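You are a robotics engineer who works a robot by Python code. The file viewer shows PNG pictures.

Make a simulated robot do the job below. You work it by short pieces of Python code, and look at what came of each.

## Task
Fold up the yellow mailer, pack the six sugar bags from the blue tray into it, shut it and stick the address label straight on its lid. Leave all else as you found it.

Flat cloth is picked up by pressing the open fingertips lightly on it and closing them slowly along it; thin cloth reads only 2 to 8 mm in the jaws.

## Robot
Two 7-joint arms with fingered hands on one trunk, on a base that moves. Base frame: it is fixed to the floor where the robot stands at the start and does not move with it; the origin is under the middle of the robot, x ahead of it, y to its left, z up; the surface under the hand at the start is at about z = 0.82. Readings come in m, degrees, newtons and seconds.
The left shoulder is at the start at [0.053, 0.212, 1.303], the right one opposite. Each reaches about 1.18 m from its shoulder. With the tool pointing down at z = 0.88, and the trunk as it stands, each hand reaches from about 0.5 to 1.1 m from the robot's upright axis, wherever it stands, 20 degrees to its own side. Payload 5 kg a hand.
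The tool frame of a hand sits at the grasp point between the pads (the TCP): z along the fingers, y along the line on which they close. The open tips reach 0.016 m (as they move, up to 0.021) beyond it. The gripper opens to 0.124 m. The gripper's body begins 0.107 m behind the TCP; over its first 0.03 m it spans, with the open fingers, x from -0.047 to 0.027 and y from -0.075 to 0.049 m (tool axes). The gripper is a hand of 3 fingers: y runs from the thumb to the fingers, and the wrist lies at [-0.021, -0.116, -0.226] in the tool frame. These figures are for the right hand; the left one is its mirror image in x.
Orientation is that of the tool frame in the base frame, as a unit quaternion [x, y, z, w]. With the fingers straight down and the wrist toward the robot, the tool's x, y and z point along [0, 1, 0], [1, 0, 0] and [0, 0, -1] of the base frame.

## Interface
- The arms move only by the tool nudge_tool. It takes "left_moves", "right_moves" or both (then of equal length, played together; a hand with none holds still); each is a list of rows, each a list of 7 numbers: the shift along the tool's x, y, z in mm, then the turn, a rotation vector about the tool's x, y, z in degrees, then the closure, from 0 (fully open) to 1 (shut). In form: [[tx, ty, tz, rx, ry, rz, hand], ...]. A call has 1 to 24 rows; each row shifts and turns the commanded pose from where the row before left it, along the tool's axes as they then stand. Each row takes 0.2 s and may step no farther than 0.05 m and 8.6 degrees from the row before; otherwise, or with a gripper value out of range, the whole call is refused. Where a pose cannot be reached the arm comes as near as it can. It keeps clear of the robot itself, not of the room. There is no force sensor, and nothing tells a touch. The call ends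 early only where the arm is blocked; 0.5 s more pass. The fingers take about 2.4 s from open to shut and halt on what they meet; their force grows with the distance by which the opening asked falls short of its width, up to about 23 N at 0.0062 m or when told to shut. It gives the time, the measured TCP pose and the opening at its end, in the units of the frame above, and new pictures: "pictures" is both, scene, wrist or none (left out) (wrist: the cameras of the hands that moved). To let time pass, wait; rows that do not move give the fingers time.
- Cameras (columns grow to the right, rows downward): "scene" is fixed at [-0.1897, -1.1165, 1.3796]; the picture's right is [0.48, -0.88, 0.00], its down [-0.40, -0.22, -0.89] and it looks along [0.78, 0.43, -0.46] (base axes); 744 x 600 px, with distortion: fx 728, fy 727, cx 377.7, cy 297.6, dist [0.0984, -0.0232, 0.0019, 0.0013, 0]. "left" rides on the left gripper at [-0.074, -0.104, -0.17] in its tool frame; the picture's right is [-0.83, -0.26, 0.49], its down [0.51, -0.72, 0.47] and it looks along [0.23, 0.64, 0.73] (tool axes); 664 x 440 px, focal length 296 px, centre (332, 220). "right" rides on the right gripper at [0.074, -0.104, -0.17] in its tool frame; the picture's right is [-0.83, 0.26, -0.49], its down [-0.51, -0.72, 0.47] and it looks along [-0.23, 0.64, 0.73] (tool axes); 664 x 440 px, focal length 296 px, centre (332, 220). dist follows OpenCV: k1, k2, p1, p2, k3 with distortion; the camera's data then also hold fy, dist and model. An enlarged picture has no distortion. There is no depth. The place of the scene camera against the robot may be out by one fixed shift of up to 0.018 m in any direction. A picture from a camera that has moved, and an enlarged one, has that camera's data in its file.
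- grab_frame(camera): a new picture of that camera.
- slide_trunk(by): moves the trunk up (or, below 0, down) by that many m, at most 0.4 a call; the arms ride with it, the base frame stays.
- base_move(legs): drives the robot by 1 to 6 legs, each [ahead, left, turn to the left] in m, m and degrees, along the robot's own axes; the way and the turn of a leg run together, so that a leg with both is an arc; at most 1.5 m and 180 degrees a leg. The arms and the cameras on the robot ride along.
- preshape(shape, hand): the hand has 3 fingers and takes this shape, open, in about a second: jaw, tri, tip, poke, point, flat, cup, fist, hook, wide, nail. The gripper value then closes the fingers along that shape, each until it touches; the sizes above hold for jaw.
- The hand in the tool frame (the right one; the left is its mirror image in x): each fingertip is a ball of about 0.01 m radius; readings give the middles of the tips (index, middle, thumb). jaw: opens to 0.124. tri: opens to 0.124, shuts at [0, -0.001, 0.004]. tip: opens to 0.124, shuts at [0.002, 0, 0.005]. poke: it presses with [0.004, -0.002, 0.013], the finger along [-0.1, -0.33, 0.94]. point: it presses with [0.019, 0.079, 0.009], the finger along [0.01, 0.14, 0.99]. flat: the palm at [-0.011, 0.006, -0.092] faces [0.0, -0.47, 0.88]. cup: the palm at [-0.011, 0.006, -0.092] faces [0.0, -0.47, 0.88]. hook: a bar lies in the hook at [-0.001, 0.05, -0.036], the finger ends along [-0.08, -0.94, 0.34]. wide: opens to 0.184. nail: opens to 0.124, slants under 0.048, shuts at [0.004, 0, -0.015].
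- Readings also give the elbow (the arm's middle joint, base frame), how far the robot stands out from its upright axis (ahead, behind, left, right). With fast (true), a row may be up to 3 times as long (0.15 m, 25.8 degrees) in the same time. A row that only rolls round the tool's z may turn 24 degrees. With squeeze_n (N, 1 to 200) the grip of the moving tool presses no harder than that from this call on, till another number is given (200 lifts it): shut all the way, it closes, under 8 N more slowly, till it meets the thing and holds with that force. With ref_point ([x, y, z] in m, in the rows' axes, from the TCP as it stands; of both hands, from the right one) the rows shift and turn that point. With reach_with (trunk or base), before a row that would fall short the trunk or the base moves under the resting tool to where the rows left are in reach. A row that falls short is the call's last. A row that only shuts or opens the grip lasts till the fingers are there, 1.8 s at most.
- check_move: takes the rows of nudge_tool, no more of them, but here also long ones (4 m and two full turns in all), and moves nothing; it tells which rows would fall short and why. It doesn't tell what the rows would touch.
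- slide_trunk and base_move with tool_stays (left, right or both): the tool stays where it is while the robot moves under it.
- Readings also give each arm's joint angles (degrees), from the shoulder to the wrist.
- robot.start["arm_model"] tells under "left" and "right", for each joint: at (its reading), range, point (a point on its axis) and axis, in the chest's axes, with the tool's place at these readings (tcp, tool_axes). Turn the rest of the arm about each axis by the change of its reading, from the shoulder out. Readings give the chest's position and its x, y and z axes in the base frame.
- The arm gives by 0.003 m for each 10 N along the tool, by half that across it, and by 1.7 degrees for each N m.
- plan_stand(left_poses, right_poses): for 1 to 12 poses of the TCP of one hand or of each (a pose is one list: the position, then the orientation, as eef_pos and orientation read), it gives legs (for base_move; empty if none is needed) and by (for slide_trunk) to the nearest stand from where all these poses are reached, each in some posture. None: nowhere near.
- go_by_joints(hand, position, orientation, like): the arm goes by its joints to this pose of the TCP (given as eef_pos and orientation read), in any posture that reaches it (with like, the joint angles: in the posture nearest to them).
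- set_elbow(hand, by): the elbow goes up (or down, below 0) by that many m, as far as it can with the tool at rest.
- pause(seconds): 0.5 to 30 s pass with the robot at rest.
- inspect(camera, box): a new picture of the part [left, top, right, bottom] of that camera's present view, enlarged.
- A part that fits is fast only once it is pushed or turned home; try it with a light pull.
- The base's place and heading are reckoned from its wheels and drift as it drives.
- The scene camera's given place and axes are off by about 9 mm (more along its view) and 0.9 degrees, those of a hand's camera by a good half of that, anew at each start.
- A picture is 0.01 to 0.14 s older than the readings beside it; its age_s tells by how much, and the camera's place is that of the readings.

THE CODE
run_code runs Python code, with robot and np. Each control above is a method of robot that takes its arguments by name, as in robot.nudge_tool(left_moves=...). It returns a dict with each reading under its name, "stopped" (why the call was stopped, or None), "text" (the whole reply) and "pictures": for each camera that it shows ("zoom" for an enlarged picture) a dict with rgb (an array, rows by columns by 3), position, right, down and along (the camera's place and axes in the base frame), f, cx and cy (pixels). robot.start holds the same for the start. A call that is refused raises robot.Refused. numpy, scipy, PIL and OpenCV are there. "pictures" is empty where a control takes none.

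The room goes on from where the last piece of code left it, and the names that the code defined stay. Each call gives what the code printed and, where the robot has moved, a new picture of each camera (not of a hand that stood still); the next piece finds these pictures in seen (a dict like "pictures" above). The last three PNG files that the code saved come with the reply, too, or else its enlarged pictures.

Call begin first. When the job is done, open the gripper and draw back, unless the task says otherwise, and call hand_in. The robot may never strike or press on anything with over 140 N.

Request:
begin()

```text
The code runs in /workdir/runs/start0.
clock: 0.0
left_eef_pos: [0.6882, -0.0802, 1.1091]
left_orientation: [0.707, 0.707, 0.0, -0.001]
left_width: 0.1235
left_shape: jaw
left_fingertips: [[-0.0091, 0.0704, 0.0043], [0.0156, 0.0718, 0.0051], [0.0, -0.071, 0.0024]]
left_joint angles: [57.2, -20.8, -19.2, 110.0, -21.9, -114.9, 10.7]
left_elbow: [0.3421, 0.0319, 0.9669]
right_eef_pos: [0.3971, -0.5687, 1.0741]
right_orientation: [0.707, 0.707, -0.001, 0.0]
right_width: 0.1237
right_shape: jaw
right_fingertips: [[0.0089, 0.0706, 0.0039], [-0.0165, 0.0722, 0.0055], [-0.0004, -0.0719, 0.0014]]
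right_joint angles: [-7.2, 47.8, 58.6, 131.9, 69.6, -92.1, 3.9]
right_elbow: [-0.0693, -0.5874, 1.0294]
trunk travel left (down, up): [-0.491, 0.072]
robot x, y, heading: [0.0003, -0.0021, 0.0]
stands out: [0.785, 0.26, 0.297, 0.68]
chest position: [0.0344, 0.0007, 1.3096]
chest axes: [[0.9349, 0.0, -0.355], [0.0, 1.0, 0.0], [0.355, 0.0, 0.9349]]
at 0 s; pictures: scene, right, left
```

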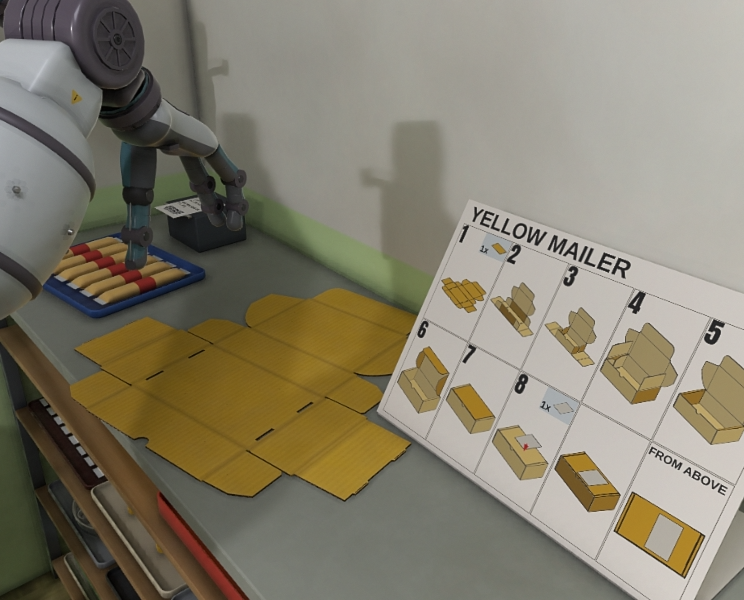

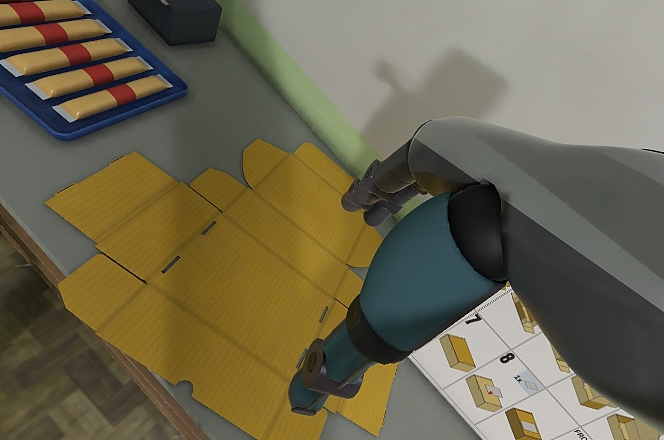

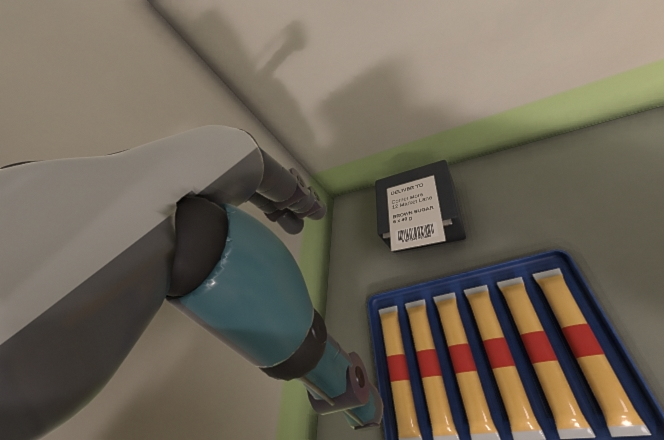

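```python
import json
from PIL import Image
s=robot.start
print(s.keys())
for k,v in s.items():
    if k not in('pictures','text'): print(k,v)
for c,p in s['pictures'].items():
    print(c,{k:v for k,v in p.items() if k!='rgb'})
r=robot.inspect(camera='scene',box=[380,190,620,430])
Image.fromarray(r['pictures']['zoom']['rgb']).save('a.png')
r=robot.inspect(camera='scene',box=[540,260,744,464])
Image.fromarray(r['pictures']['zoom']['rgb']).save('b.png')
r=robot.inspect(camera='scene',box=[380,330,744,600])
Image.fromarray(r['pictures']['zoom']['rgb']).save('c.png')
print({k:v for k,v in r['pictures']['zoom'].items() if k!='rgb'}, r['pictures']['zoom']['rgb'].shape)
```

```text
dict_keys(['stopped', 'text', 'clock', 'left_eef_pos', 'left_orientation', 'left_width', 'left_shape', 'left_fingertips', 'left_joint angles', 'left_elbow', 'right_eef_pos', 'right_orientation', 'right_width', 'right_shape', 'right_fingertips', 'right_joint angles', 'right_elbow', 'trunk travel left (down, up)', 'robot x, y, heading', 'stands out', 'chest position', 'chest axes', 'pictures', 'arm_model'])
stopped None
clock 0.0
left_eef_pos [0.6882, -0.0802, 1.1091]
left_orientation [0.707, 0.707, 0.0, -0.001]
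left_width 0.1235
left_shape jaw
left_fingertips [[-0.0091, 0.0704, 0.0043], [0.0156, 0.0718, 0.0051], [0.0, -0.071, 0.0024]]
left_joint angles [57.2, -20.8, -19.2, 110.0, -21.9, -114.9, 10.7]
left_elbow [0.3421, 0.0319, 0.9669]
right_eef_pos [0.3971, -0.5687, 1.0741]
right_orientation [0.707, 0.707, -0.001, 0.0]
right_width 0.1237
right_shape jaw
right_fingertips [[0.0089, 0.0706, 0.0039], [-0.0165, 0.0722, 0.0055], [-0.0004, -0.0719, 0.0014]]
right_joint angles [-7.2, 47.8, 58.6, 131.9, 69.6, -92.1, 3.9]
right_elbow [-0.0693, -0.5874, 1.0294]
trunk travel left (down, up) [-0.491, 0.072]
robot x, y, heading [0.0003, -0.0021, 0.0]
stands out [0.785, 0.26, 0.297, 0.68]
chest position [0.0344, 0.0007, 1.3096]
chest axes [[0.9349, 0.0, -0.355], [0.0, 1.0, 0.0], [0.355, 0.0, 0.9349]]
arm_model {'left': {'at': [57.19, -20.77, -19.25, 110.04, -21.91, -114.92, 10.67], 'range': [[-66.0, 170.0], [-23.0, 147.0], [-147.0, 147.0], [2.0, 144.0], [-164.0, 164.0], [-115.0, 115.0], [-172.0, 172.0]], 'point': [[0.02, 0.1279, 0.0], [0.02, 0.2117, 0.0], [0.1328, 0.1608, -0.0727], [0.4108, 0.031, -0.2116], [0.4592, -0.0085, -0.0799], [0.4949, -0.059, 0.214], [0.5414, -0.059, 0.1846]], 'axis': [[0.0, -1.0, 0.0], [0.5419, 0.0, 0.8405], [-0.7858, 0.3547, 0.5067], [-0.46, -0.8827, -0.0956], [-0.119, 0.168, -0.9786], [-0.0985, -0.9827, -0.1567], [-0.8459, -0.0002, 0.5333]], 'slides': [False, False, False, False, False, False, False], 'tcp': [0.6831, -0.0803, 0.0442], 'tool_axes': [[-0.0002, 1.0, 0.0001], [0.935, 0.0002, 0.3546], [0.3546, 0.0002, -0.935]]}, 'right': {'at': [-7.21, 47.79, 58.55, 131.91, 69.58, -92.08, 3.92], 'range': [[-66.0, 170.0], [-23.0, 147.0], [-147.0, 147.0], [2.0, 144.0], [-164.0, 164.0], [-115.0, 115.0], [-172.0, 172.0]], 'point': [[0.02, -0.128, 0.0], [0.02, -0.2117, 0.0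], [0.0079, -0.318, -0.0957], [0.0011, -0.5867, -0.2987], [0.0839, -0.6106, -0.1811], [0.2342, -0.5901, 0.078], [0.2807, -0.5901, 0.0487]], 'axis': [[0.0, -1.0, 0.0], [-0.9921, 0.0, 0.1256], [-0.0844, -0.7407, -0.6665], [-0.7978, -0.3505, 0.4905], [0.5006, 0.0682, 0.863], [0.0364, -0.9977, 0.0577], [0.8461, 0.0001, -0.533]], 'slides': [False, False, False, False, False, False, False], 'tcp': [0.4225, -0.5687, -0.0917], 'tool_axes': [[0.0001, 1.0, 0.0002], [0.9349, -0.0001, 0.355], [0.355, 0.0002, -0.9349]]}}
scene {'position': array([-0.1897, -1.1165,  1.3796]), 'right': array([ 0.4831, -0.8756,  0.    ]), 'down': array([-0.4045, -0.2232, -0.8869]), 'along': array([ 0.7765,  0.4284, -0.462 ]), 'f': 728.0, 'cx': 377.7, 'cy': 297.6, 'fy': 727.0, 'dist': array([ 0.0984, -0.0232,  0.0019,  0.0013,  0.    ]), 'model': 'radial', 'age_s': 0.018}
right {'position': array([ 0.2924, -0.494 ,  1.2445]), 'right': array([ 0.2622, -0.8303,  0.4918]), 'down': array([-0.7217, -0.5071, -0.4714]), 'along': array([ 0.6408, -0.2314, -0.7321]), 'f': 295.6, 'cx': 332.0, 'cy': 220.0, 'age_s': 0.02}
left {'position': array([ 0.5843, -0.154 ,  1.2797]), 'right': array([-0.2624, -0.8299, -0.4924]), 'down': array([-0.7221,  0.5073, -0.4703]), 'along': array([ 0.6401,  0.2322, -0.7324]), 'f': 295.6, 'cx': 332.0, 'cy': 220.0, 'age_s': 0.044}
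{'position': array([-0.1897, -1.1165,  1.3796]), 'right': array([ 0.4831, -0.8756,  0.    ]), 'down': array([-0.4045, -0.2232, -0.8869]), 'along': array([ 0.7765,  0.4284, -0.462 ]), 'f': 1523.9, 'cx': -4.5, 'cy': -29.3, 'age_s': 0.018} (603, 744, 3)
at 0 s; pictures: a.png, b.png, c.png
```

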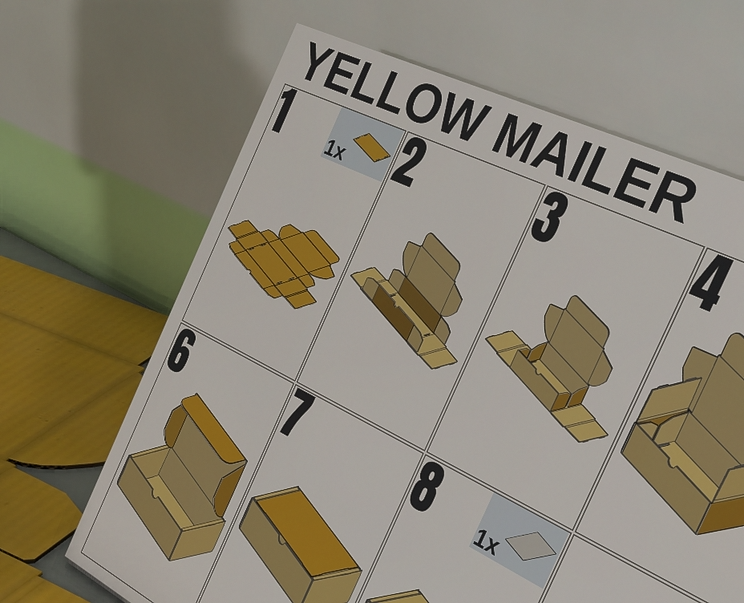

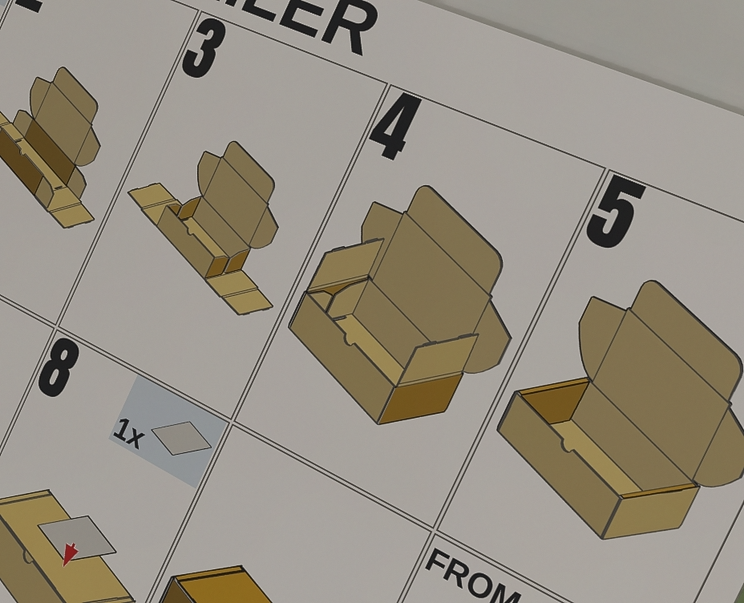

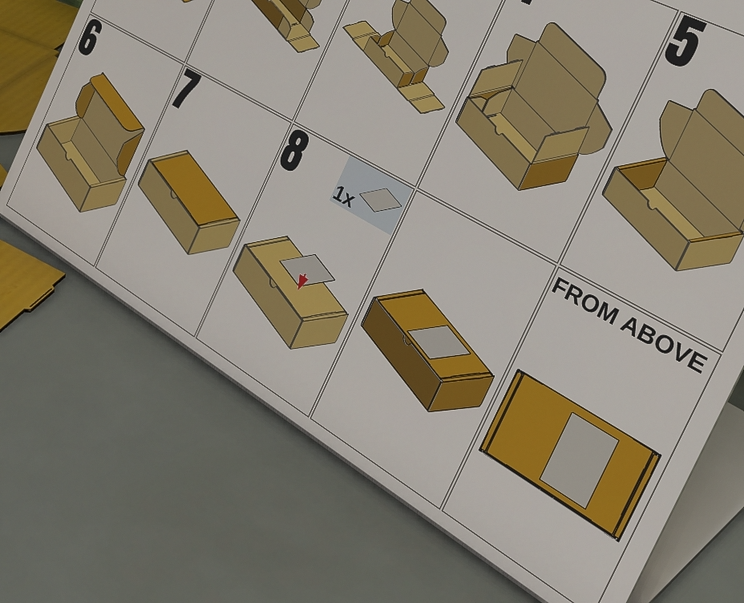

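```python
def zoom(cam,box,name=None):
    r=robot.inspect(camera=cam,box=box)
    p=r['pictures']['zoom']
    if name: Image.fromarray(p['rgb']).save(name)
    return p
zoom('scene',[480,265,604,375],'a.png')
zoom('scene',[590,310,744,450],'b.png')
zoom('scene',[385,335,555,490],'c.png')
```

```text
at 0 s; pictures: a.png, b.png, c.png
```

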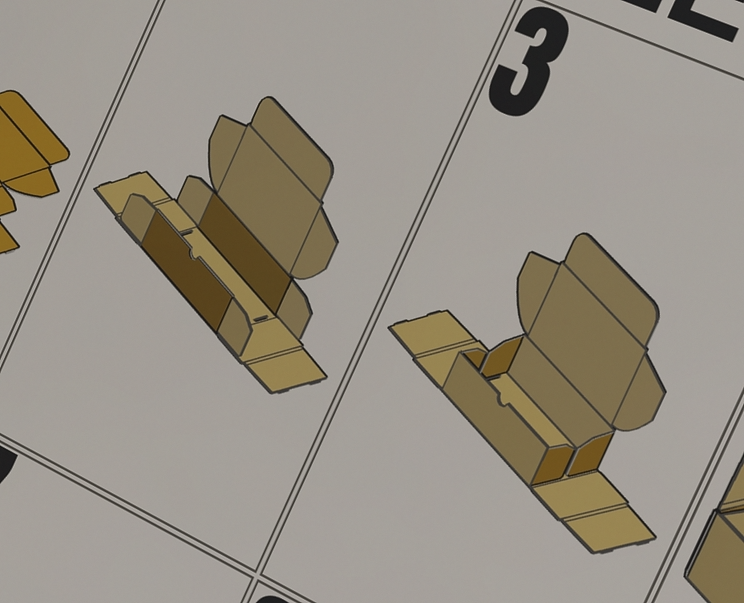

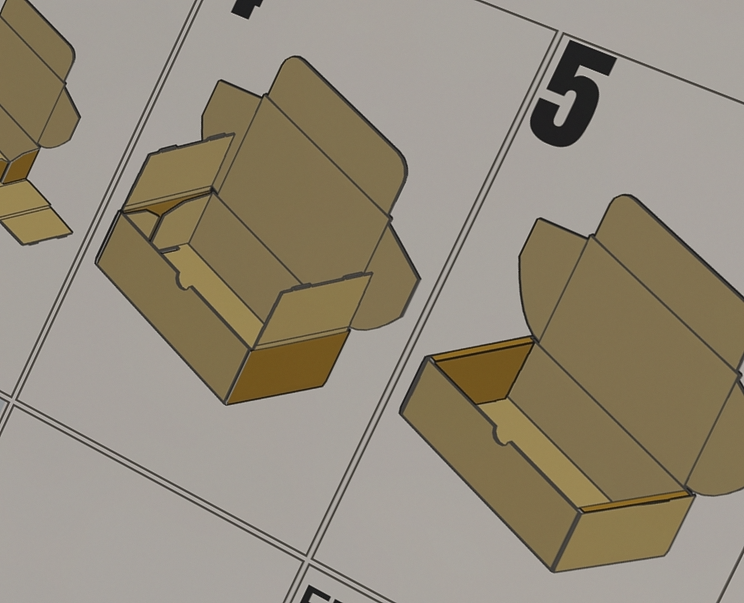

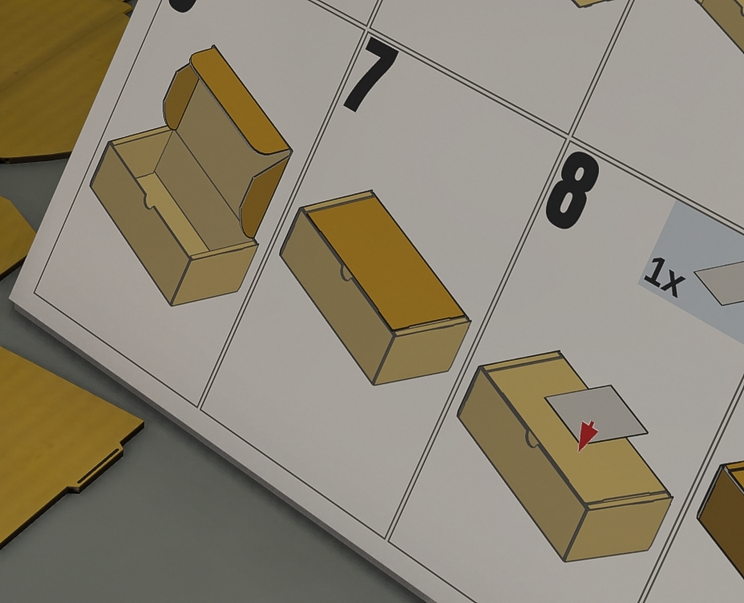

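```python
zoom('scene',[60,270,430,510],'a.png')
zoom('scene',[140,170,270,270],'b.png')
zoom('left',[350,140,490,270],'c.png')
```

```text
at 0 s; pictures: a.png, b.png, c.png
```

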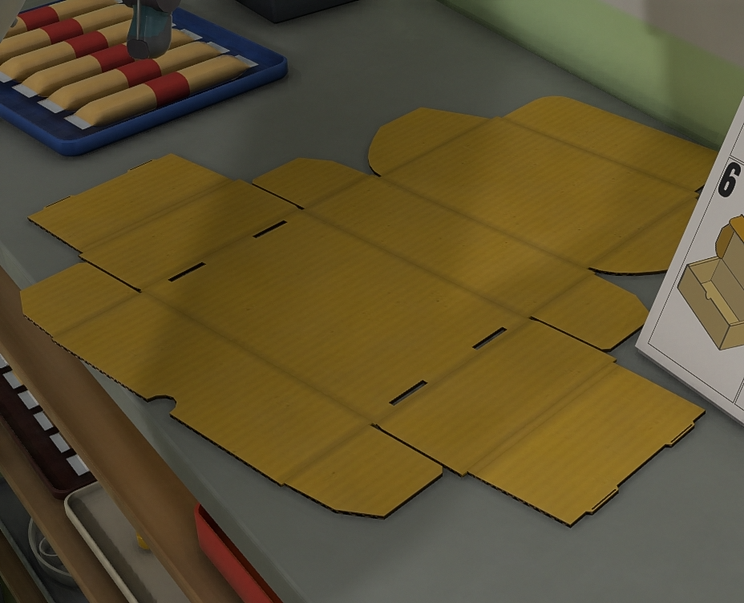

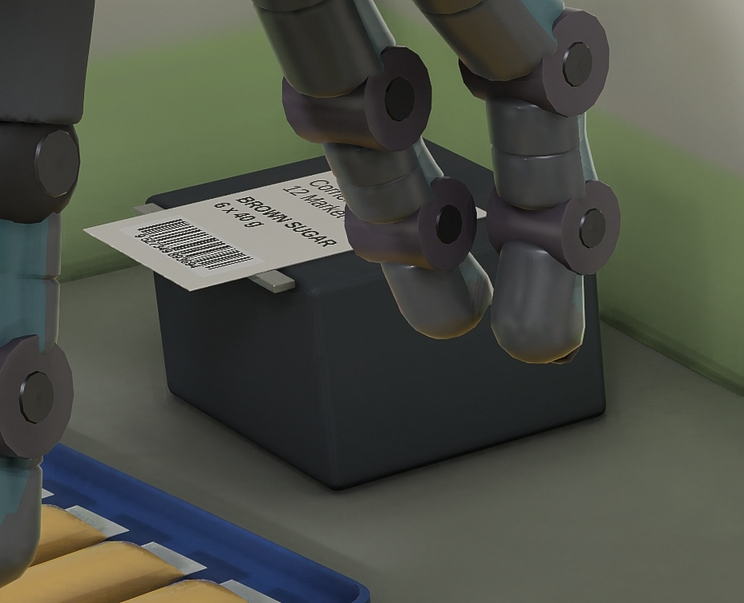

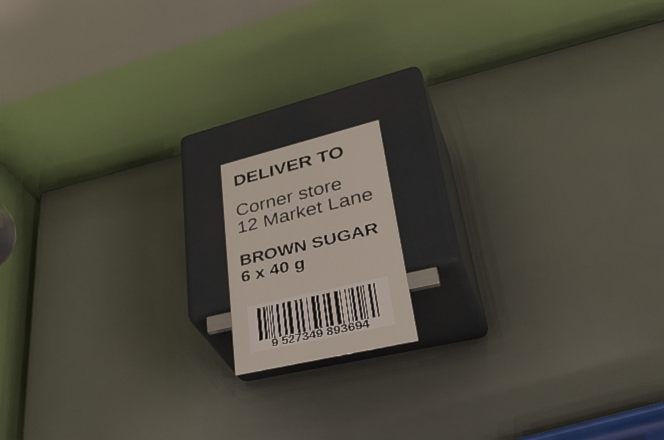

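```python
import cv2
from scipy.spatial.transform import Rotation as Rot
np.set_printoptions(precision=4,suppress=True,linewidth=160)
def proj(p,P):
    P=np.asarray(P,float); d=P-p['position']
    x=d@p['right']; y=d@p['down']; z=d@p['along']
    x=x/z;y=y/z
    if p.get('dist') is not None:
        k1,k2,p1,p2,k3=p['dist']; r2=x*x+y*y
        rad=1+k1*r2+k2*r2**2+k3*r2**3
        x,y=x*rad+2*p1*x*y+p2*(r2+2*x*x), y*rad+p1*(r2+2*y*y)+2*p2*x*y
    u=p['f']*x+p['cx']; v=p.get('fy',p['f'])*y+p['cy']
    u=np.where(z>0,u,-1e4)
    return np.stack([u,v],-1)
def ray(p,uv):
    x=(uv[0]-p['cx'])/p['f']; y=(uv[1]-p['cy'])/p.get('fy',p['f'])
    if p.get('dist') is not None:
        k1,k2,p1,p2,k3=p['dist']; x0,y0=x,y
        for i in range(20):
            r2=x*x+y*y; rad=1+k1*r2+k2*r2**2+k3*r2**3
            x,y=(x0-(2*p1*x*y+p2*(r2+2*x*x)))/rad,(y0-(p1*(r2+2*y*y)+2*p2*x*y))/rad
    d=x*p['right']+y*p['down']+p['along']
    return d/np.linalg.norm(d)
def onz(p,uv,z):
    d=ray(p,uv); return p['position']+d*(z-p['position'][2])/d[2]
def tri(obs):
    A=np.zeros((3,3));b=np.zeros(3)
    for p,uv in obs:
        d=ray(p,uv);M=np.eye(3)-np.outer(d,d);A+=M;b+=M@p['position']
    X=np.linalg.solve(A,b)
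    return X,[float(np.linalg.norm(np.cross(X-p['position'],ray(p,uv)))) for p,uv in obs]
def ortho(p,xr,yr,z,res=0.001,name=None,grid=0.05,gain=1.3):
    # image up = +x, image right = -y
    xs=np.arange(xr[1],xr[0],-res); ys=np.arange(yr[1],yr[0],-res)
    Y,X=np.meshgrid(ys,xs); P=np.stack([X,Y,np.full_like(X,z)],-1)
    uv=proj(p,P).astype(np.float32)
    im=cv2.remap(p['rgb'],uv[...,0]-0.5,uv[...,1]-0.5,cv2.INTER_CUBIC)
    im=np.clip(im*gain,0,255).astype(np.uint8)
    if grid:
        ov=im.copy()
        for x in np.arange(np.ceil(xr[0]/grid)*grid,xr[1],grid):
            r=int(round((xr[1]-x)/res)); cv2.line(ov,(0,r),(im.shape[1],r),(0,255,255),1); cv2.putText(im,'%.2f'%x,(0,r-2),0,0.4,(255,255,255),1);cv2.putText(ov,'%.2f'%x,(0,r-2),0,0.4,(255,255,255),1)
        for y in np.arange(np.ceil(yr[0]/grid)*grid,yr[1],grid):
            c=int(round((yr[1]-y)/res)); cv2.line(ov,(c,0),(c,im.shape[0]),(0,255,255),1); cv2.putText(im,'%.2f'%y,(c+2,12),0,0.4,(255,255,255),1);cv2.putText(ov,'%.2f'%y,(c+2,12),0,0.4,(255,255,255),1)
        im=cv2.addWeighted(im,0.75,ov,0.25,0)
    if name: Image.fromarray(im).save(name)
    return im
P0=robot.start['pictures']
ortho(P0['scene'],(0.3,1.05),(-0.85,0.2),0.82,0.001,'a.png')
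ortho(P0['right'],(0.3,1.05),(-0.85,0.2),0.82,0.001,'b.png')
ortho(P0['left'],(0.3,1.05),(-0.85,0.2),0.82,0.001,'c.png')
for a,b in [((75,348),(45,203)),((148,317),(135,152)),((272,294),(258,139)),((146,379),(163,272)),((205,349),(215,221)),((95,317),(66,139))]:
    print(tri([(P0['scene'],a),(P0['right'],b)]))
```

```text
(array([ 0.445 , -0.253 ,  0.7895]), [0.014808074521235193, 0.014808074521235266])
(array([ 0.5711, -0.2808,  0.7966]), [0.018618447070987195, 0.018618447070987382])
(array([ 0.7177, -0.4217,  0.8172]), [0.02135307879031383, 0.021353078790313826])
(array([ 0.4233, -0.4233,  0.8041]), [0.017234228393486345, 0.017234228393486387])
(array([ 0.5247, -0.4414,  0.8084]), [0.018410971204332945, 0.018410971204332917])
(array([ 0.5373, -0.1993,  0.7886]), [0.019811238943555326, 0.01981123894355522])
at 0 s; pictures: a.png, b.png, c.png
```

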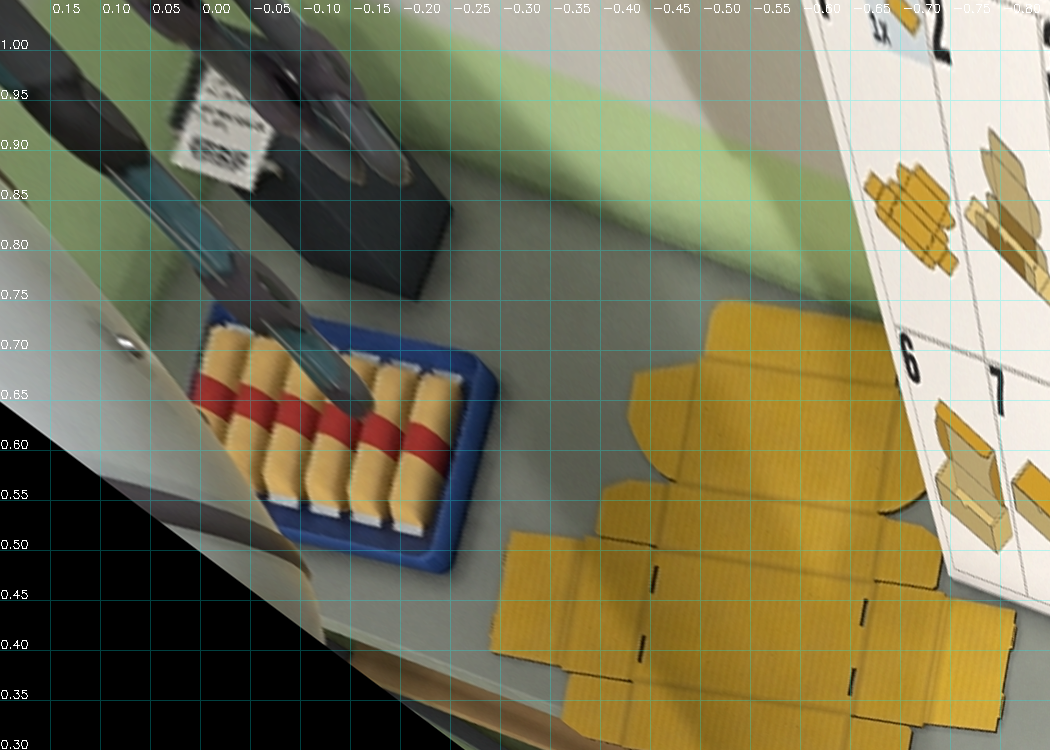

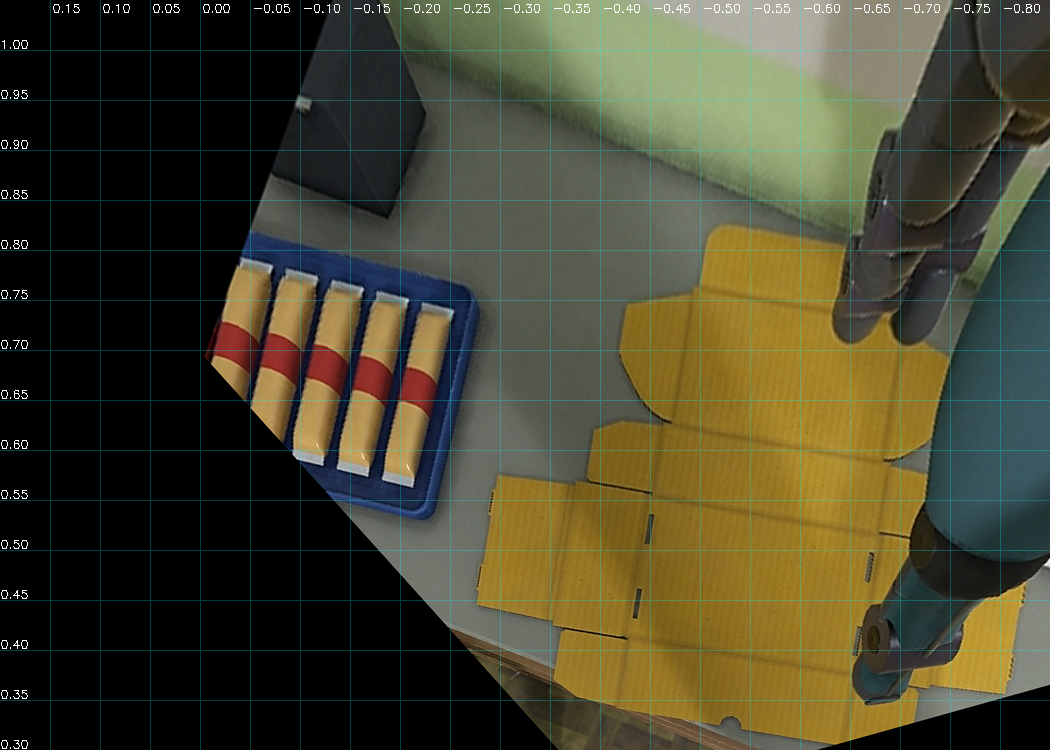

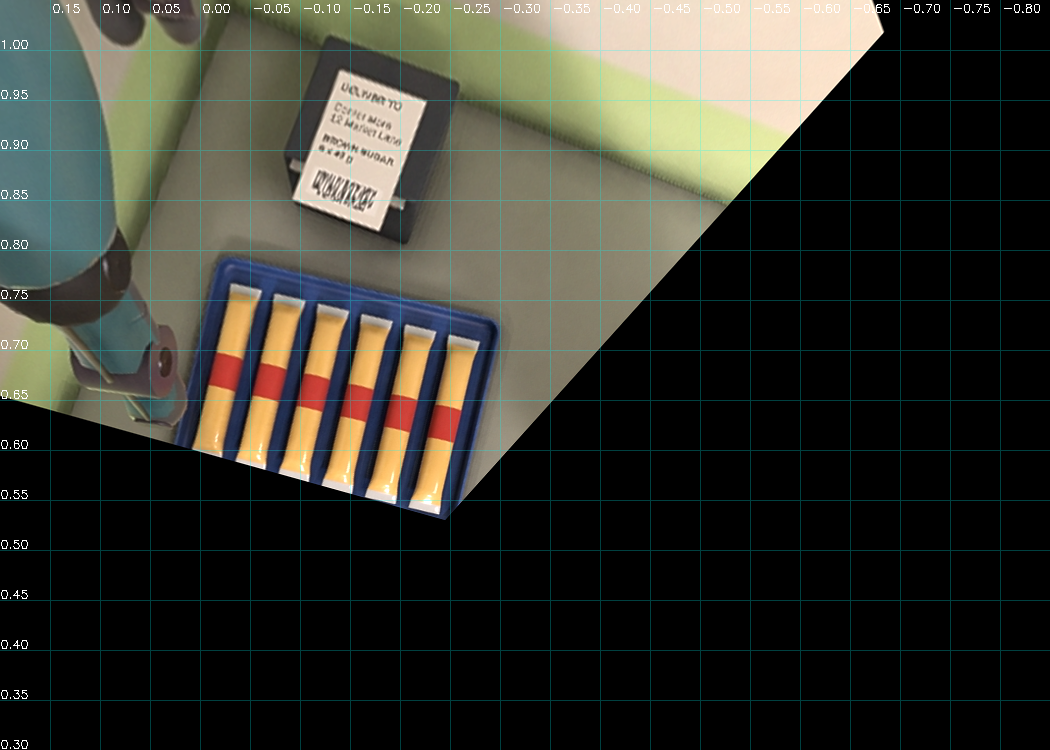

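```python
import time
ST={'r':robot.start}
CMD={}
GR={'left':0.0,'right':0.0}
def meas(h,r=None):
    r=r or ST['r']
    return np.array(r[h+'_eef_pos']),Rot.from_quat(r[h+'_orientation']).as_matrix()
def sync(h=None):
    for k in ([h] if h else ['left','right']): CMD[k]=meas(k)
sync()
def upd(r):
    ST['r']=r
    if r.get('stopped'): print('STOPPED:',r['stopped'])
    return r
def rows_between(p0,R0,p1,R1,g0,g1,n):
    rows=[];p,R=p0,R0
    rv=Rot.from_matrix(R0.T@R1).as_rotvec()
    for i in range(1,n+1):
        q=p0+(p1-p0)*i/n; Q=R0@Rot.from_rotvec(rv*i/n).as_matrix()
        rows.append(list(R.T@(q-p)*1000)+list(np.degrees(Rot.from_matrix(R.T@Q).as_rotvec()))+[float(g1)])
        p,R=q,Q
    return [[float(x) for x in r] for r in rows]
def nsteps(p0,R0,p1,R1,step,astep):
    return max(1,int(np.ceil(np.linalg.norm(p1-p0)/step-1e-6)),int(np.ceil(np.degrees(Rot.from_matrix(R0.T@R1).magnitude())/astep-1e-6)))
def plan_rows(left=None,right=None,step=0.03,astep=8):
    W={h:w for h,w in (('left',left),('right',right)) if w is not None}
    N=len(next(iter(W.values())))
    cur={h:(CMD[h][0],CMD[h][1],GR[h]) for h in W}; rows={h:[] for h in W}
    for i in range(N):
        tg={}
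        for h in W:
            w=W[h][i]
            tg[h]=(cur[h][0] if w[0] is None else np.array(w[0],float), cur[h][1] if len(w)<2 or w[1] is None else w[1], cur[h][2] if len(w)<3 or w[2] is None else w[2])
        n=max(nsteps(cur[h][0],cur[h][1],tg[h][0],tg[h][1],step,astep) for h in W)
        for h in W:
            rows[h]+=rows_between(cur[h][0],cur[h][1],tg[h][0],tg[h][1],cur[h][2],tg[h][2],n); cur[h]=tg[h]
    return rows
def apply_rows(p,R,rows):
    for r in rows:
        p=p+R@np.array(r[:3])/1000; R=R@Rot.from_rotvec(np.radians(r[3:6])).as_matrix()
    return p,R
def go(left=None,right=None,step=0.03,astep=8,quiet=False,**kw):
    rows=plan_rows(left,right,step,astep)
    n=len(next(iter(rows.values())))
    for i in range(0,n,24):
        a={h+'_moves':rows[h][i:i+24] for h in rows}
        r=upd(robot.nudge_tool(**a,**kw))
        for h in rows:
            CMD[h]=apply_rows(*CMD[h],rows[h][i:i+24]); GR[h]=rows[h][i:i+24][-1][6]
        if r.get('stopped'):
            print(r['text'][:600])
            for h in rows: sync(h)
            raise RuntimeError('stopped')
    if not quiet:
        for h in rows: rep(h)
    return r
def rep(h):
    p,R=meas(h)
    print(h,'pos',p,'err mm',np.round((p-CMD[h][0])*1000,1),'rot err',np.round(np.degrees(Rot.from_matrix(R@CMD[h][1].T).as_rotvec()),1),'w',ST['r'][h+'_width'],'q',ST['r'][h+'_joint angles'])
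def Rz(a): return Rot.from_euler('z',a,degrees=True).as_matrix()
def Ry(a): return Rot.from_euler('y',a,degrees=True).as_matrix()
def Rx(a): return Rot.from_euler('x',a,degrees=True).as_matrix()
RD=np.array([[0,1,0],[1,0,0],[0,0,-1.]]).T
rows=plan_rows(right=[([0.25,-0.62,1.25],Rz(-80)@RD)])
print(robot.check_move(right_moves=rows['right'][:24])['text'])
```

```text
every row is in reach
right fingertips at the last pose, as now bent (base frame): [[0.271, -0.689, 1.246], [0.246, -0.694, 1.245], [0.237, -0.549, 1.249]]
at 0 s; pictures: scene
```

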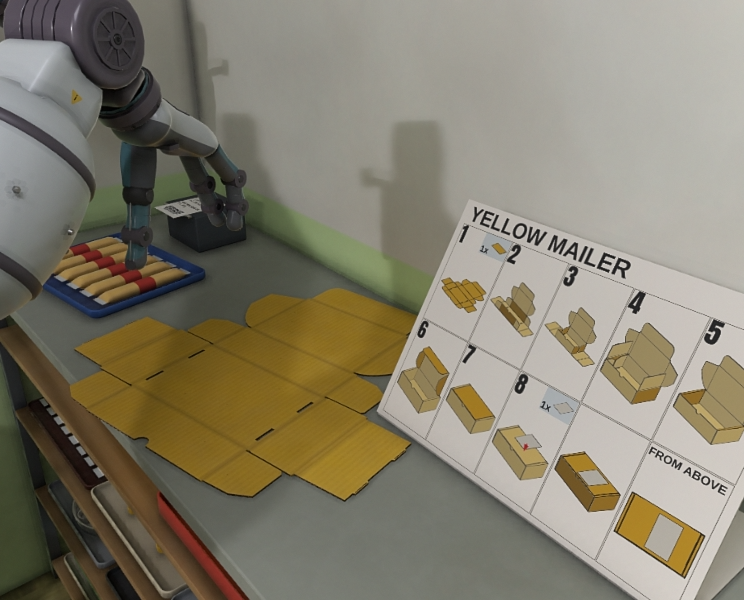

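```python
r=go(right=[([0.25,-0.62,1.25],Rz(-80)@RD)])
```

```text
right pos [ 0.2484 -0.6192  1.2502] err mm [-1.6  0.8  0.2] rot err [ 0.2 -0.1  0.1] w 0.1237 q [-62.5, 57.7, 116.6, 140.7, 73.6, -115.2, 85.4]
at 3 s; pictures: scene, right
```

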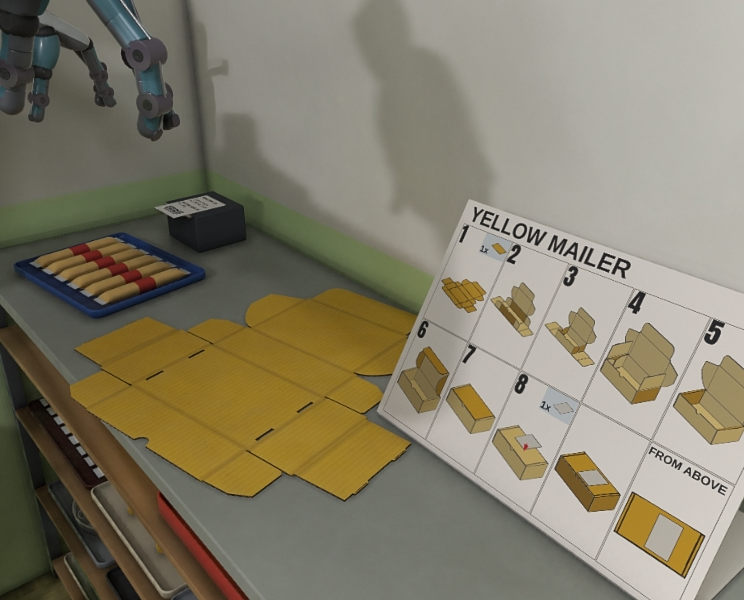

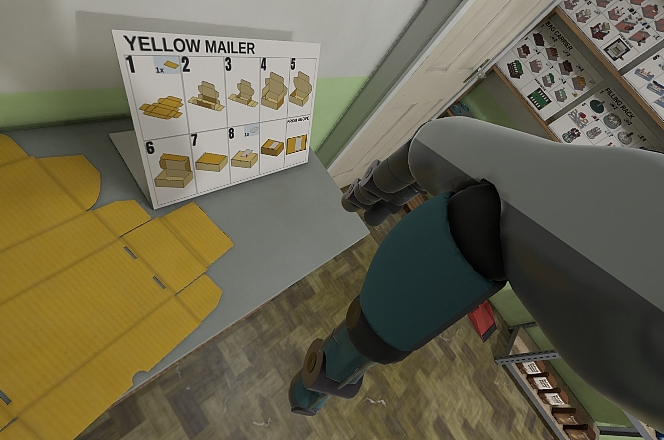

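```python
zoom('right',[100,20,330,215],'a.png')
zoom('right',[215,105,325,180],'b.png')
r=go(right=[([0.22,-0.62,1.25],Rz(-130)@RD)])
```

```text
right pos [ 0.2463 -0.6211  1.2504] err mm [26.3 -1.1  0.4] rot err [ 0.3 -0.2 46.1] w 0.1237 q [-65.9, 57.5, 118.6, 140.6, 74.4, -115.8, 89.9]
at 4 s; pictures: scene, right, a.png, b.png
```

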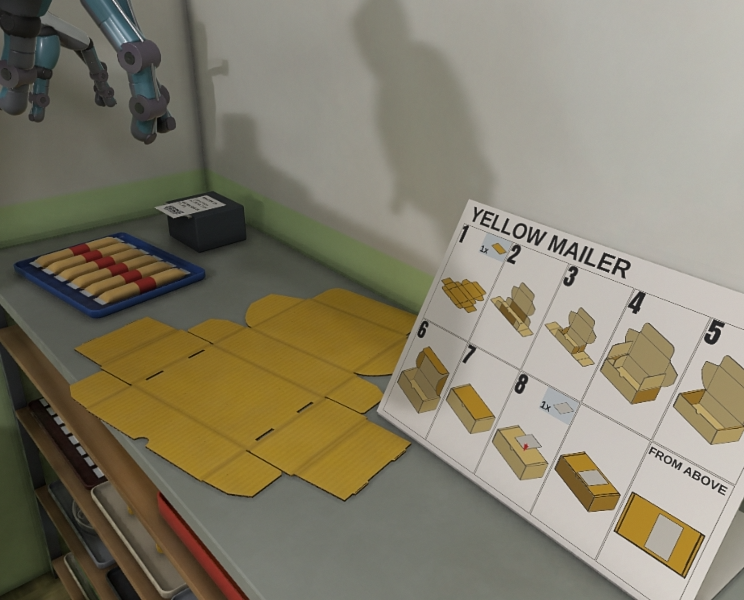

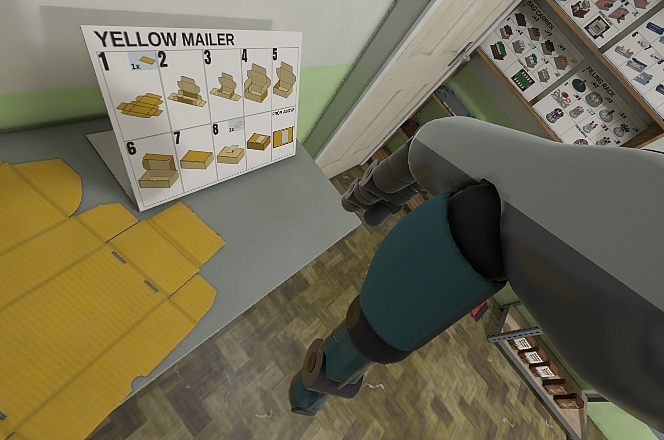

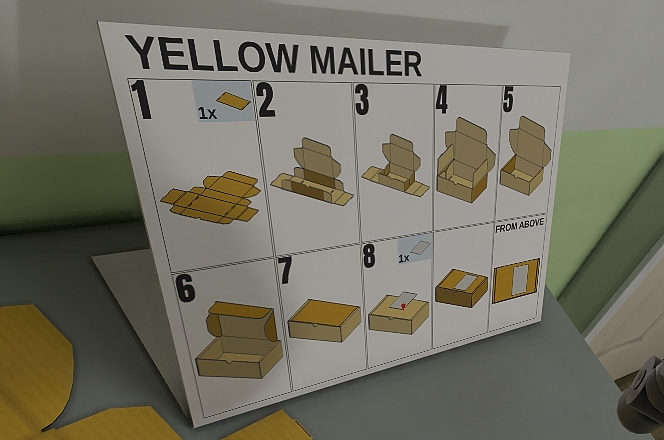

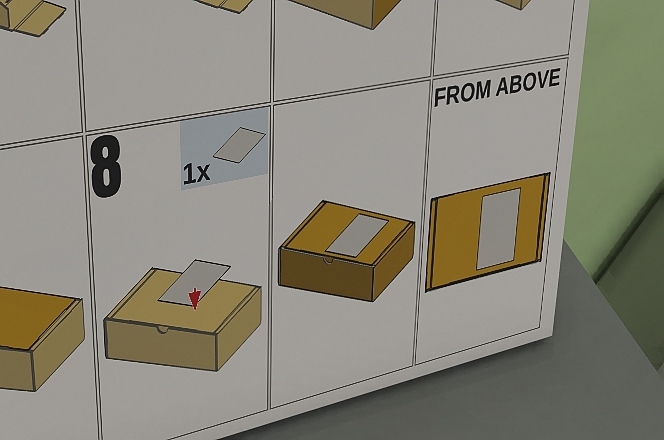

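```python
print(r['text']); print(r.keys())
print(seen['right'].keys())
p=seen['right']
for uv in [(490,340),(560,435),(480,310),(360,225),(130,395),(400,430)]:
    print(uv,onz(p,uv,0.0),onz(p,uv,0.82))
```

```text
clock: 3.5
left_eef_pos: [0.6882, -0.0802, 1.1092]
left_orientation: [0.707, 0.707, 0.0, -0.001]
left_width: 0.1235
left_shape: jaw
left_fingertips: [[-0.0091, 0.0704, 0.0043], [0.0156, 0.0718, 0.0051], [0.0, -0.071, 0.0024]]
left_joint angles: [57.3, -20.8, -19.2, 110.1, -21.9, -115.0, 10.6]
left_elbow: [0.3438, 0.032, 0.9681]
right_eef_pos: [0.2463, -0.6211, 1.2504]
right_orientation: [0.999, 0.053, 0.001, -0.003]
right_width: 0.1237
right_shape: jaw
right_fingertips: [[0.0089, 0.0706, 0.0039], [-0.0165, 0.0722, 0.0055], [-0.0004, -0.0719, 0.0014]]
right_joint angles: [-65.9, 57.5, 118.6, 140.6, 74.4, -115.8, 89.9]
right_elbow: [-0.1781, -0.6311, 1.3052]
right hand out of reach, approached as far as the arm can: row 1 (row 1: joint 1, 6 at its end (1 is at the shoulder); short by 0.002 m and 3.0 degrees)
right joints allow a turn about the tool's z of: [0.0, -180.0]
trunk travel left (down, up): [-0.491, 0.072]
robot x, y, heading: [0.0003, -0.0021, 0.0]
stands out: [0.785, 0.268, 0.297, 0.719]
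chest position: [0.0346, 0.0007, 1.3091]
chest axes: [[0.9345, 0.0, -0.3561], [0.0, 1.0, 0.0001], [0.3561, 0.0, 0.9345]]
dict_keys(['stopped', 'text', 'clock', 'left_eef_pos', 'left_orientation', 'left_width', 'left_shape', 'left_fingertips', 'left_joint angles', 'left_elbow', 'right_eef_pos', 'right_orientation', 'right_width', 'right_shape', 'right_fingertips', 'right_joint angles', 'right_elbow', 'right hand out of reach, approached as far as the arm can', "right joints allow a turn about the tool's z of", 'trunk travel left (down, up)', 'robot x, y, heading', 'stands out', 'chest position', 'chest axes', 'pictures'])
dict_keys(['position', 'right', 'down', 'along', 'f', 'cx', 'cy', 'age_s', 'rgb'])
(490, 340) [-1.4512 -1.7414  0.    ] [-0.4353 -1.0306  0.82  ]
(560, 435) [-2.1237 -1.4133  0.    ] [-0.7194 -0.8919  0.82  ]
(480, 310) [-1.3455 -1.927   0.    ] [-0.3907 -1.1089  0.82  ]
(360, 225) [-0.1945 -1.8991  0.    ] [ 0.0955 -1.0972  0.82  ]
(130, 395) [ 0.3523 -0.538   0.    ] [ 0.3265 -0.5222  0.82  ]
(400, 430) [-0.8148 -0.9066  0.    ] [-0.1665 -0.6779  0.82  ]
at 4 s; pictures: none, as the robot has not moved
```

```python
def go(left=None,right=None,step=0.03,astep=8,quiet=False,check=True,**kw):
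    rows=plan_rows(left,right,step,astep)
    n=len(next(iter(rows.values())))
    for i in range(0,n,24):
        a={h+'_moves':rows[h][i:i+24] for h in rows}
        if check:
            c=robot.check_move(**a)
            if 'every row is in reach' not in c['text']:
                print(c['text']); raise RuntimeError('unreachable')
        r=upd(robot.nudge_tool(**a,**kw))
        for h in rows:
            CMD[h]=apply_rows(*CMD[h],rows[h][i:i+24]); GR[h]=rows[h][i:i+24][-1][6]
        std=set(robot.start.keys())
        extra=[k for k in r.keys() if k not in std]
        if extra: print('EXTRA',{k:r[k] for k in extra})
        if r.get('stopped') or any('reach' in k or 'block' in k for k in extra):
            for h in rows: rep(h); sync(h)
            raise RuntimeError('stopped')
    if not quiet:
        for h in rows: rep(h)
    return r
sync()
go(right=[([0.50,-0.35,1.12],Rz(0)@RD)])
r=upd(robot.base_move(legs=[[-0.22,-0.10,0],[0,-0.33,0],[0,0,-10]]))
sync(); print(r['text'])
```

```text
right hand would fall short: row 3, 4, 5, 7 (row 3: joint 4, 6 at its end (1 is at the shoulder); short by 0.029 m and 6.0 degrees; another posture of the arm reaches the last pose; with reach_with the robot looks for a place from which the rows are in reach)
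right fingertips at the last pose, as now bent (base frame): [[0.572, -0.341, 1.115], [0.573, -0.366, 1.114], [0.429, -0.35, 1.117]]
Traceback (most recent call last):
  File "code9", line 24, in <module>
    go(right=[([0.50,-0.35,1.12],Rz(0)@RD)])
    ~~^^^^^^^^^^^^^^^^^^^^^^^^^^^^^^^^^^^^^^
  File "code9", line 10, in go
    print(c['text']); raise RuntimeError('unreachable')
                      ^^^^^^^^^^^^^^^^^^^^^^^^^^^^^^^^^
RuntimeError: unreachable
at 4 s; pictures: scene
```

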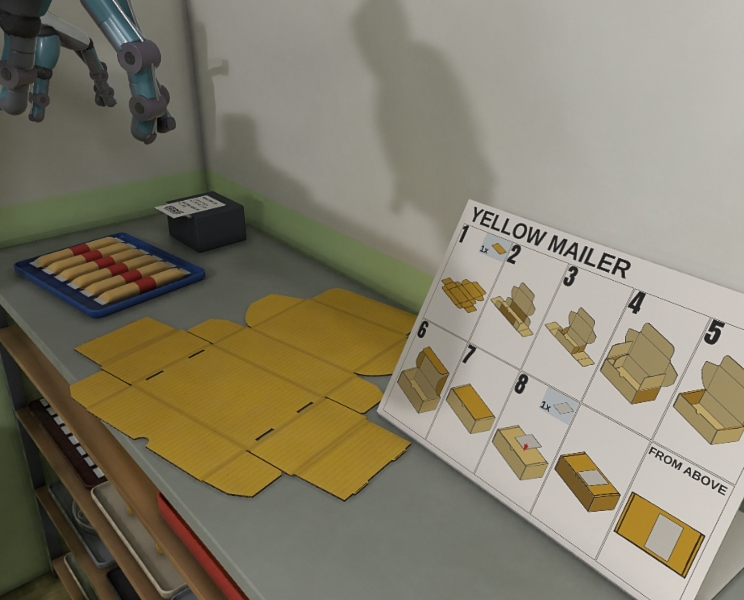

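```python
from scipy.optimize import least_squares
AM=robot.start['arm_model']
def chest(r=None):
    r=r or ST['r']; return np.array(r['chest position']),np.array(r['chest axes']).T
def rodr(a,t):
    K=np.array([[0,-a[2],a[1]],[a[2],0,-a[0]],[-a[1],a[0],0]]); return np.eye(3)+np.sin(t)*K+(1-np.cos(t))*K@K
def fk(h,q,ch=None,full=False):
    m=AM[h]; cp,cR=ch or chest()
    R=cR.copy(); t=cp.copy(); pts=[];axs=[]
    for i in range(7):
        a=np.array(m['axis'][i]);a/=np.linalg.norm(a);p=np.array(m['point'][i])
        pts.append(R@p+t);axs.append(R@a)
        Q=rodr(a,np.radians(q[i]-m['at'][i])); t=t+R@(p-Q@p); R=R@Q
    P=R@np.array(m['tcp'])+t; T=R@np.array(m['tool_axes']).T
    return (P,T,np.array(pts),np.array(axs)) if full else (P,T)
def ik(h,p,R,q0,ch=None,margin=3,w=0.002):
    lo,hi=np.array(AM[h]['range']).T; lo=lo+margin;hi=hi-margin
    q0=np.clip(q0,lo+.01,hi-.01)
    def f(q):
        P,T=fk(h,q,ch); return np.r_[(P-p)*100,Rot.from_matrix(T@R.T).as_rotvec()*30,w*(q-q0)]
    def J(q):
        P,T,pts,axs=fk(h,q,ch,True); k=np.pi/180
        return np.vstack([np.cross(axs,P-pts).T*100*k,axs.T*30*k,w*np.eye(7)])
    s=least_squares(f,q0,J,bounds=(lo,hi),max_nfev=60)
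    return s.x,float(np.linalg.norm(f(s.x)[:6]))
for h in ('left','right'):
    P,T=fk(h,ST['r'][h+'_joint angles']); print(P-meas(h)[0],np.degrees(Rot.from_matrix(T@meas(h)[1].T).as_rotvec()))
go(right=[([0.397,-0.569,1.10],RD),([0.62,-0.36,1.10],RD)])
r=upd(robot.base_move(legs=[[-0.22,-0.10,0],[0,-0.33,0],[0,0,-10]]))
sync(); print(r['text'])
```

```text
[ 0.0005  0.0008 -0.0006] [-0.0981 -0.0554 -0.0214]
[ 0.0003  0.0012 -0.0005] [-0.0452 -0.0959 -0.0304]
EXTRA {"right joints allow a turn about the tool's z of": [120.0, -210.0]}
right pos [ 0.6212 -0.3606  1.0978] err mm [ 1.2 -0.6 -2.2] rot err [-0.2  0.1  0.1] w 0.1237 q [-45.4, 101.3, 67.1, 126.1, 64.6, -63.6, 53.7]
clock: 14.4
left_eef_pos: [0.4432, -0.6278, 1.1095]
left_orientation: [0.767, 0.641, 0.0, 0.0]
left_width: 0.1235
left_shape: jaw
left_fingertips: [[-0.0091, 0.0704, 0.0043], [0.0156, 0.0718, 0.0051], [0.0, -0.071, 0.0024]]
left_joint angles: [57.3, -20.8, -19.2, 110.1, -22.0, -115.0, 10.6]
left_elbow: [0.1239, -0.4527, 0.9634]
right_eef_pos: [0.3283, -0.8892, 1.0992]
right_orientation: [0.766, 0.643, -0.001, 0.003]
right_width: 0.1238
right_shape: jaw
right_fingertips: [[0.0089, 0.0706, 0.0039], [-0.0165, 0.0722, 0.0055], [-0.0004, -0.0719, 0.0014]]
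right_joint angles: [-45.4, 101.3, 67.1, 126.1, 64.5, -63.4, 53.7]
right_elbow: [-0.1673, -1.1202, 1.3376]
trunk travel left (down, up): [-0.491, 0.073]
robot x, y, heading: [-0.218, -0.425, -10.2]
stands out: [0.784, 0.26, 0.296, 0.76]
chest position: [-0.1856, -0.4326, 1.3101]
chest axes: [[0.9198, -0.1646, -0.3561], [0.1764, 0.9843, 0.0006], [0.3504, -0.0633, 0.9344]]
at 14 s; pictures: scene, right, left
```

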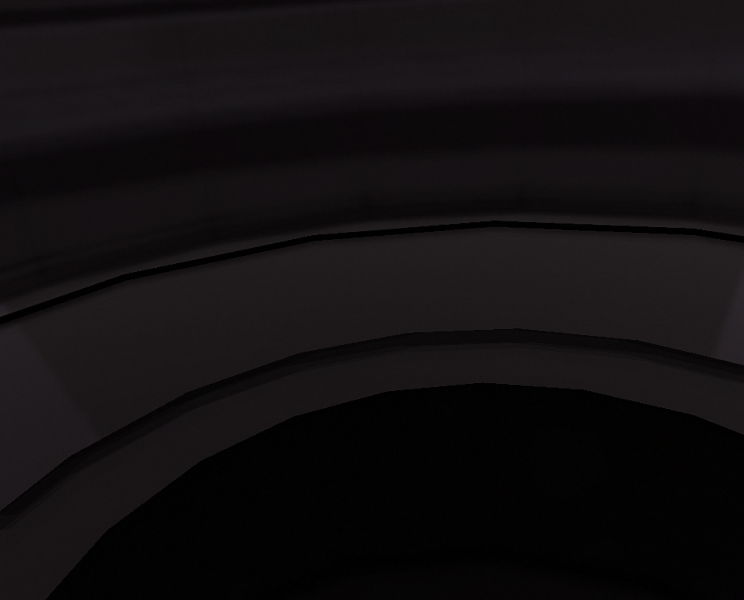

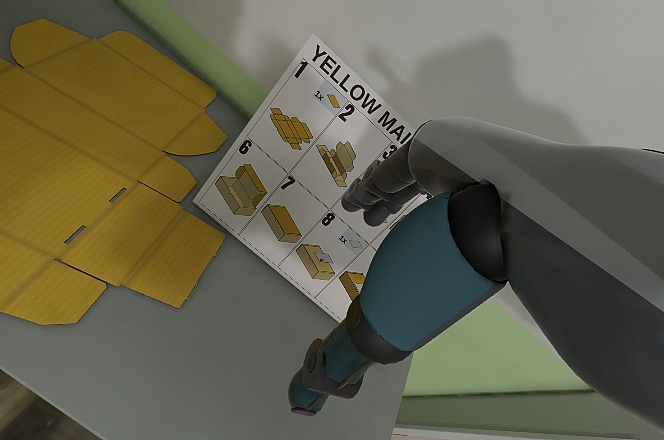

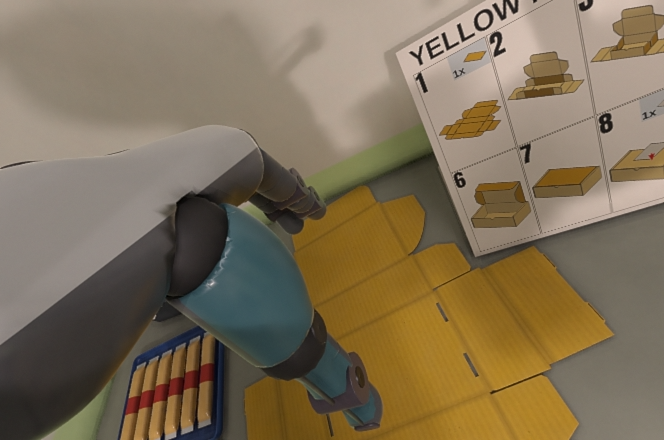

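```python
go(left=[([0.50,-0.33,1.10],Rz(-25)@RD)],right=[([0.36,-0.72,1.12],Rz(0)@RD)])
r=upd(robot.set_elbow(hand='right',by=-0.3)); print(r['text'])
```

```text
left hand would fall short: row 8, 10 (row 8: joint 2, 6 at its end (1 is at the shoulder); short by 0.01 m and 1.0 degrees; another posture of the arm reaches the last pose; with reach_with the robot looks for a place from which the rows are in reach)
left fingertips at the last pose, as now bent (base frame): [[0.561, -0.367, 1.095], [0.573, -0.345, 1.094], [0.436, -0.299, 1.097]]
right fingertips at the last pose, as now bent (base frame): [[0.431, -0.711, 1.117], [0.432, -0.736, 1.116], [0.288, -0.72, 1.118]]
Traceback (most recent call last):
  File "code11", line 2, in <module>
    go(left=[([0.50,-0.33,1.10],Rz(-25)@RD)],right=[([0.36,-0.72,1.12],Rz(0)@RD)])
    ~~^^^^^^^^^^^^^^^^^^^^^^^^^^^^^^^^^^^^^^^^^^^^^^^^^^^^^^^^^^^^^^^^^^^^^^^^^^^^
  File "code9", line 10, in go
    print(c['text']); raise RuntimeError('unreachable')
                      ^^^^^^^^^^^^^^^^^^^^^^^^^^^^^^^^^
RuntimeError: unreachable
at 14 s; pictures: scene
```

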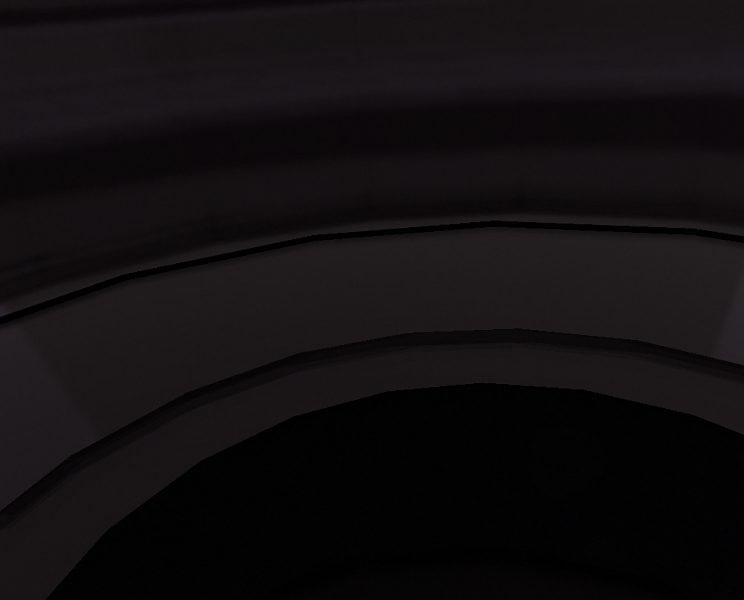

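```python
r=upd(robot.set_elbow(hand='left',by=0.15)); print(r['left_elbow'],r['left_joint angles'])
r=upd(robot.set_elbow(hand='right',by=-0.2)); print(r['right_elbow'],r['right_joint angles'])
sync()
go(left=[([0.52,-0.33,1.08],Rz(-25)@RD)],right=[([0.40,-0.70,1.10],Rz(0)@RD)])
print(ST['r']['left_elbow'],ST['r']['right_elbow'])
```

```text
[0.1239, -0.4527, 0.9634] [57.3, -20.8, -19.2, 110.1, -22.0, -115.0, 10.6]
[-0.1683, -1.1242, 1.316] [-63.5, 100.6, 86.5, 126.0, 63.5, -66.6, 52.0]
EXTRA {"left joints allow a turn about the tool's z of": [0.0, -100.0], "right joints allow a turn about the tool's z of": [100.0, -180.0]}
left pos [ 0.5192 -0.3274  1.0799] err mm [-0.8  2.6 -0.1] rot err [-0.1  0.2 -0.1] w 0.1235 q [63.3, -20.8, 25.2, 115.2, -14.9, -115.4, -41.8]
right pos [ 0.4007 -0.6988  1.1018] err mm [0.7 1.2 1.8] rot err [ 0.1 -0.1 -0.2] w 0.1238 q [-47.9, 124.9, 68.0, 124.3, 63.0, -61.8, 68.1]
[0.1681, -0.437, 0.9909] [0.011, -1.0616, 1.4001]
at 19 s; pictures: scene, right, left
```

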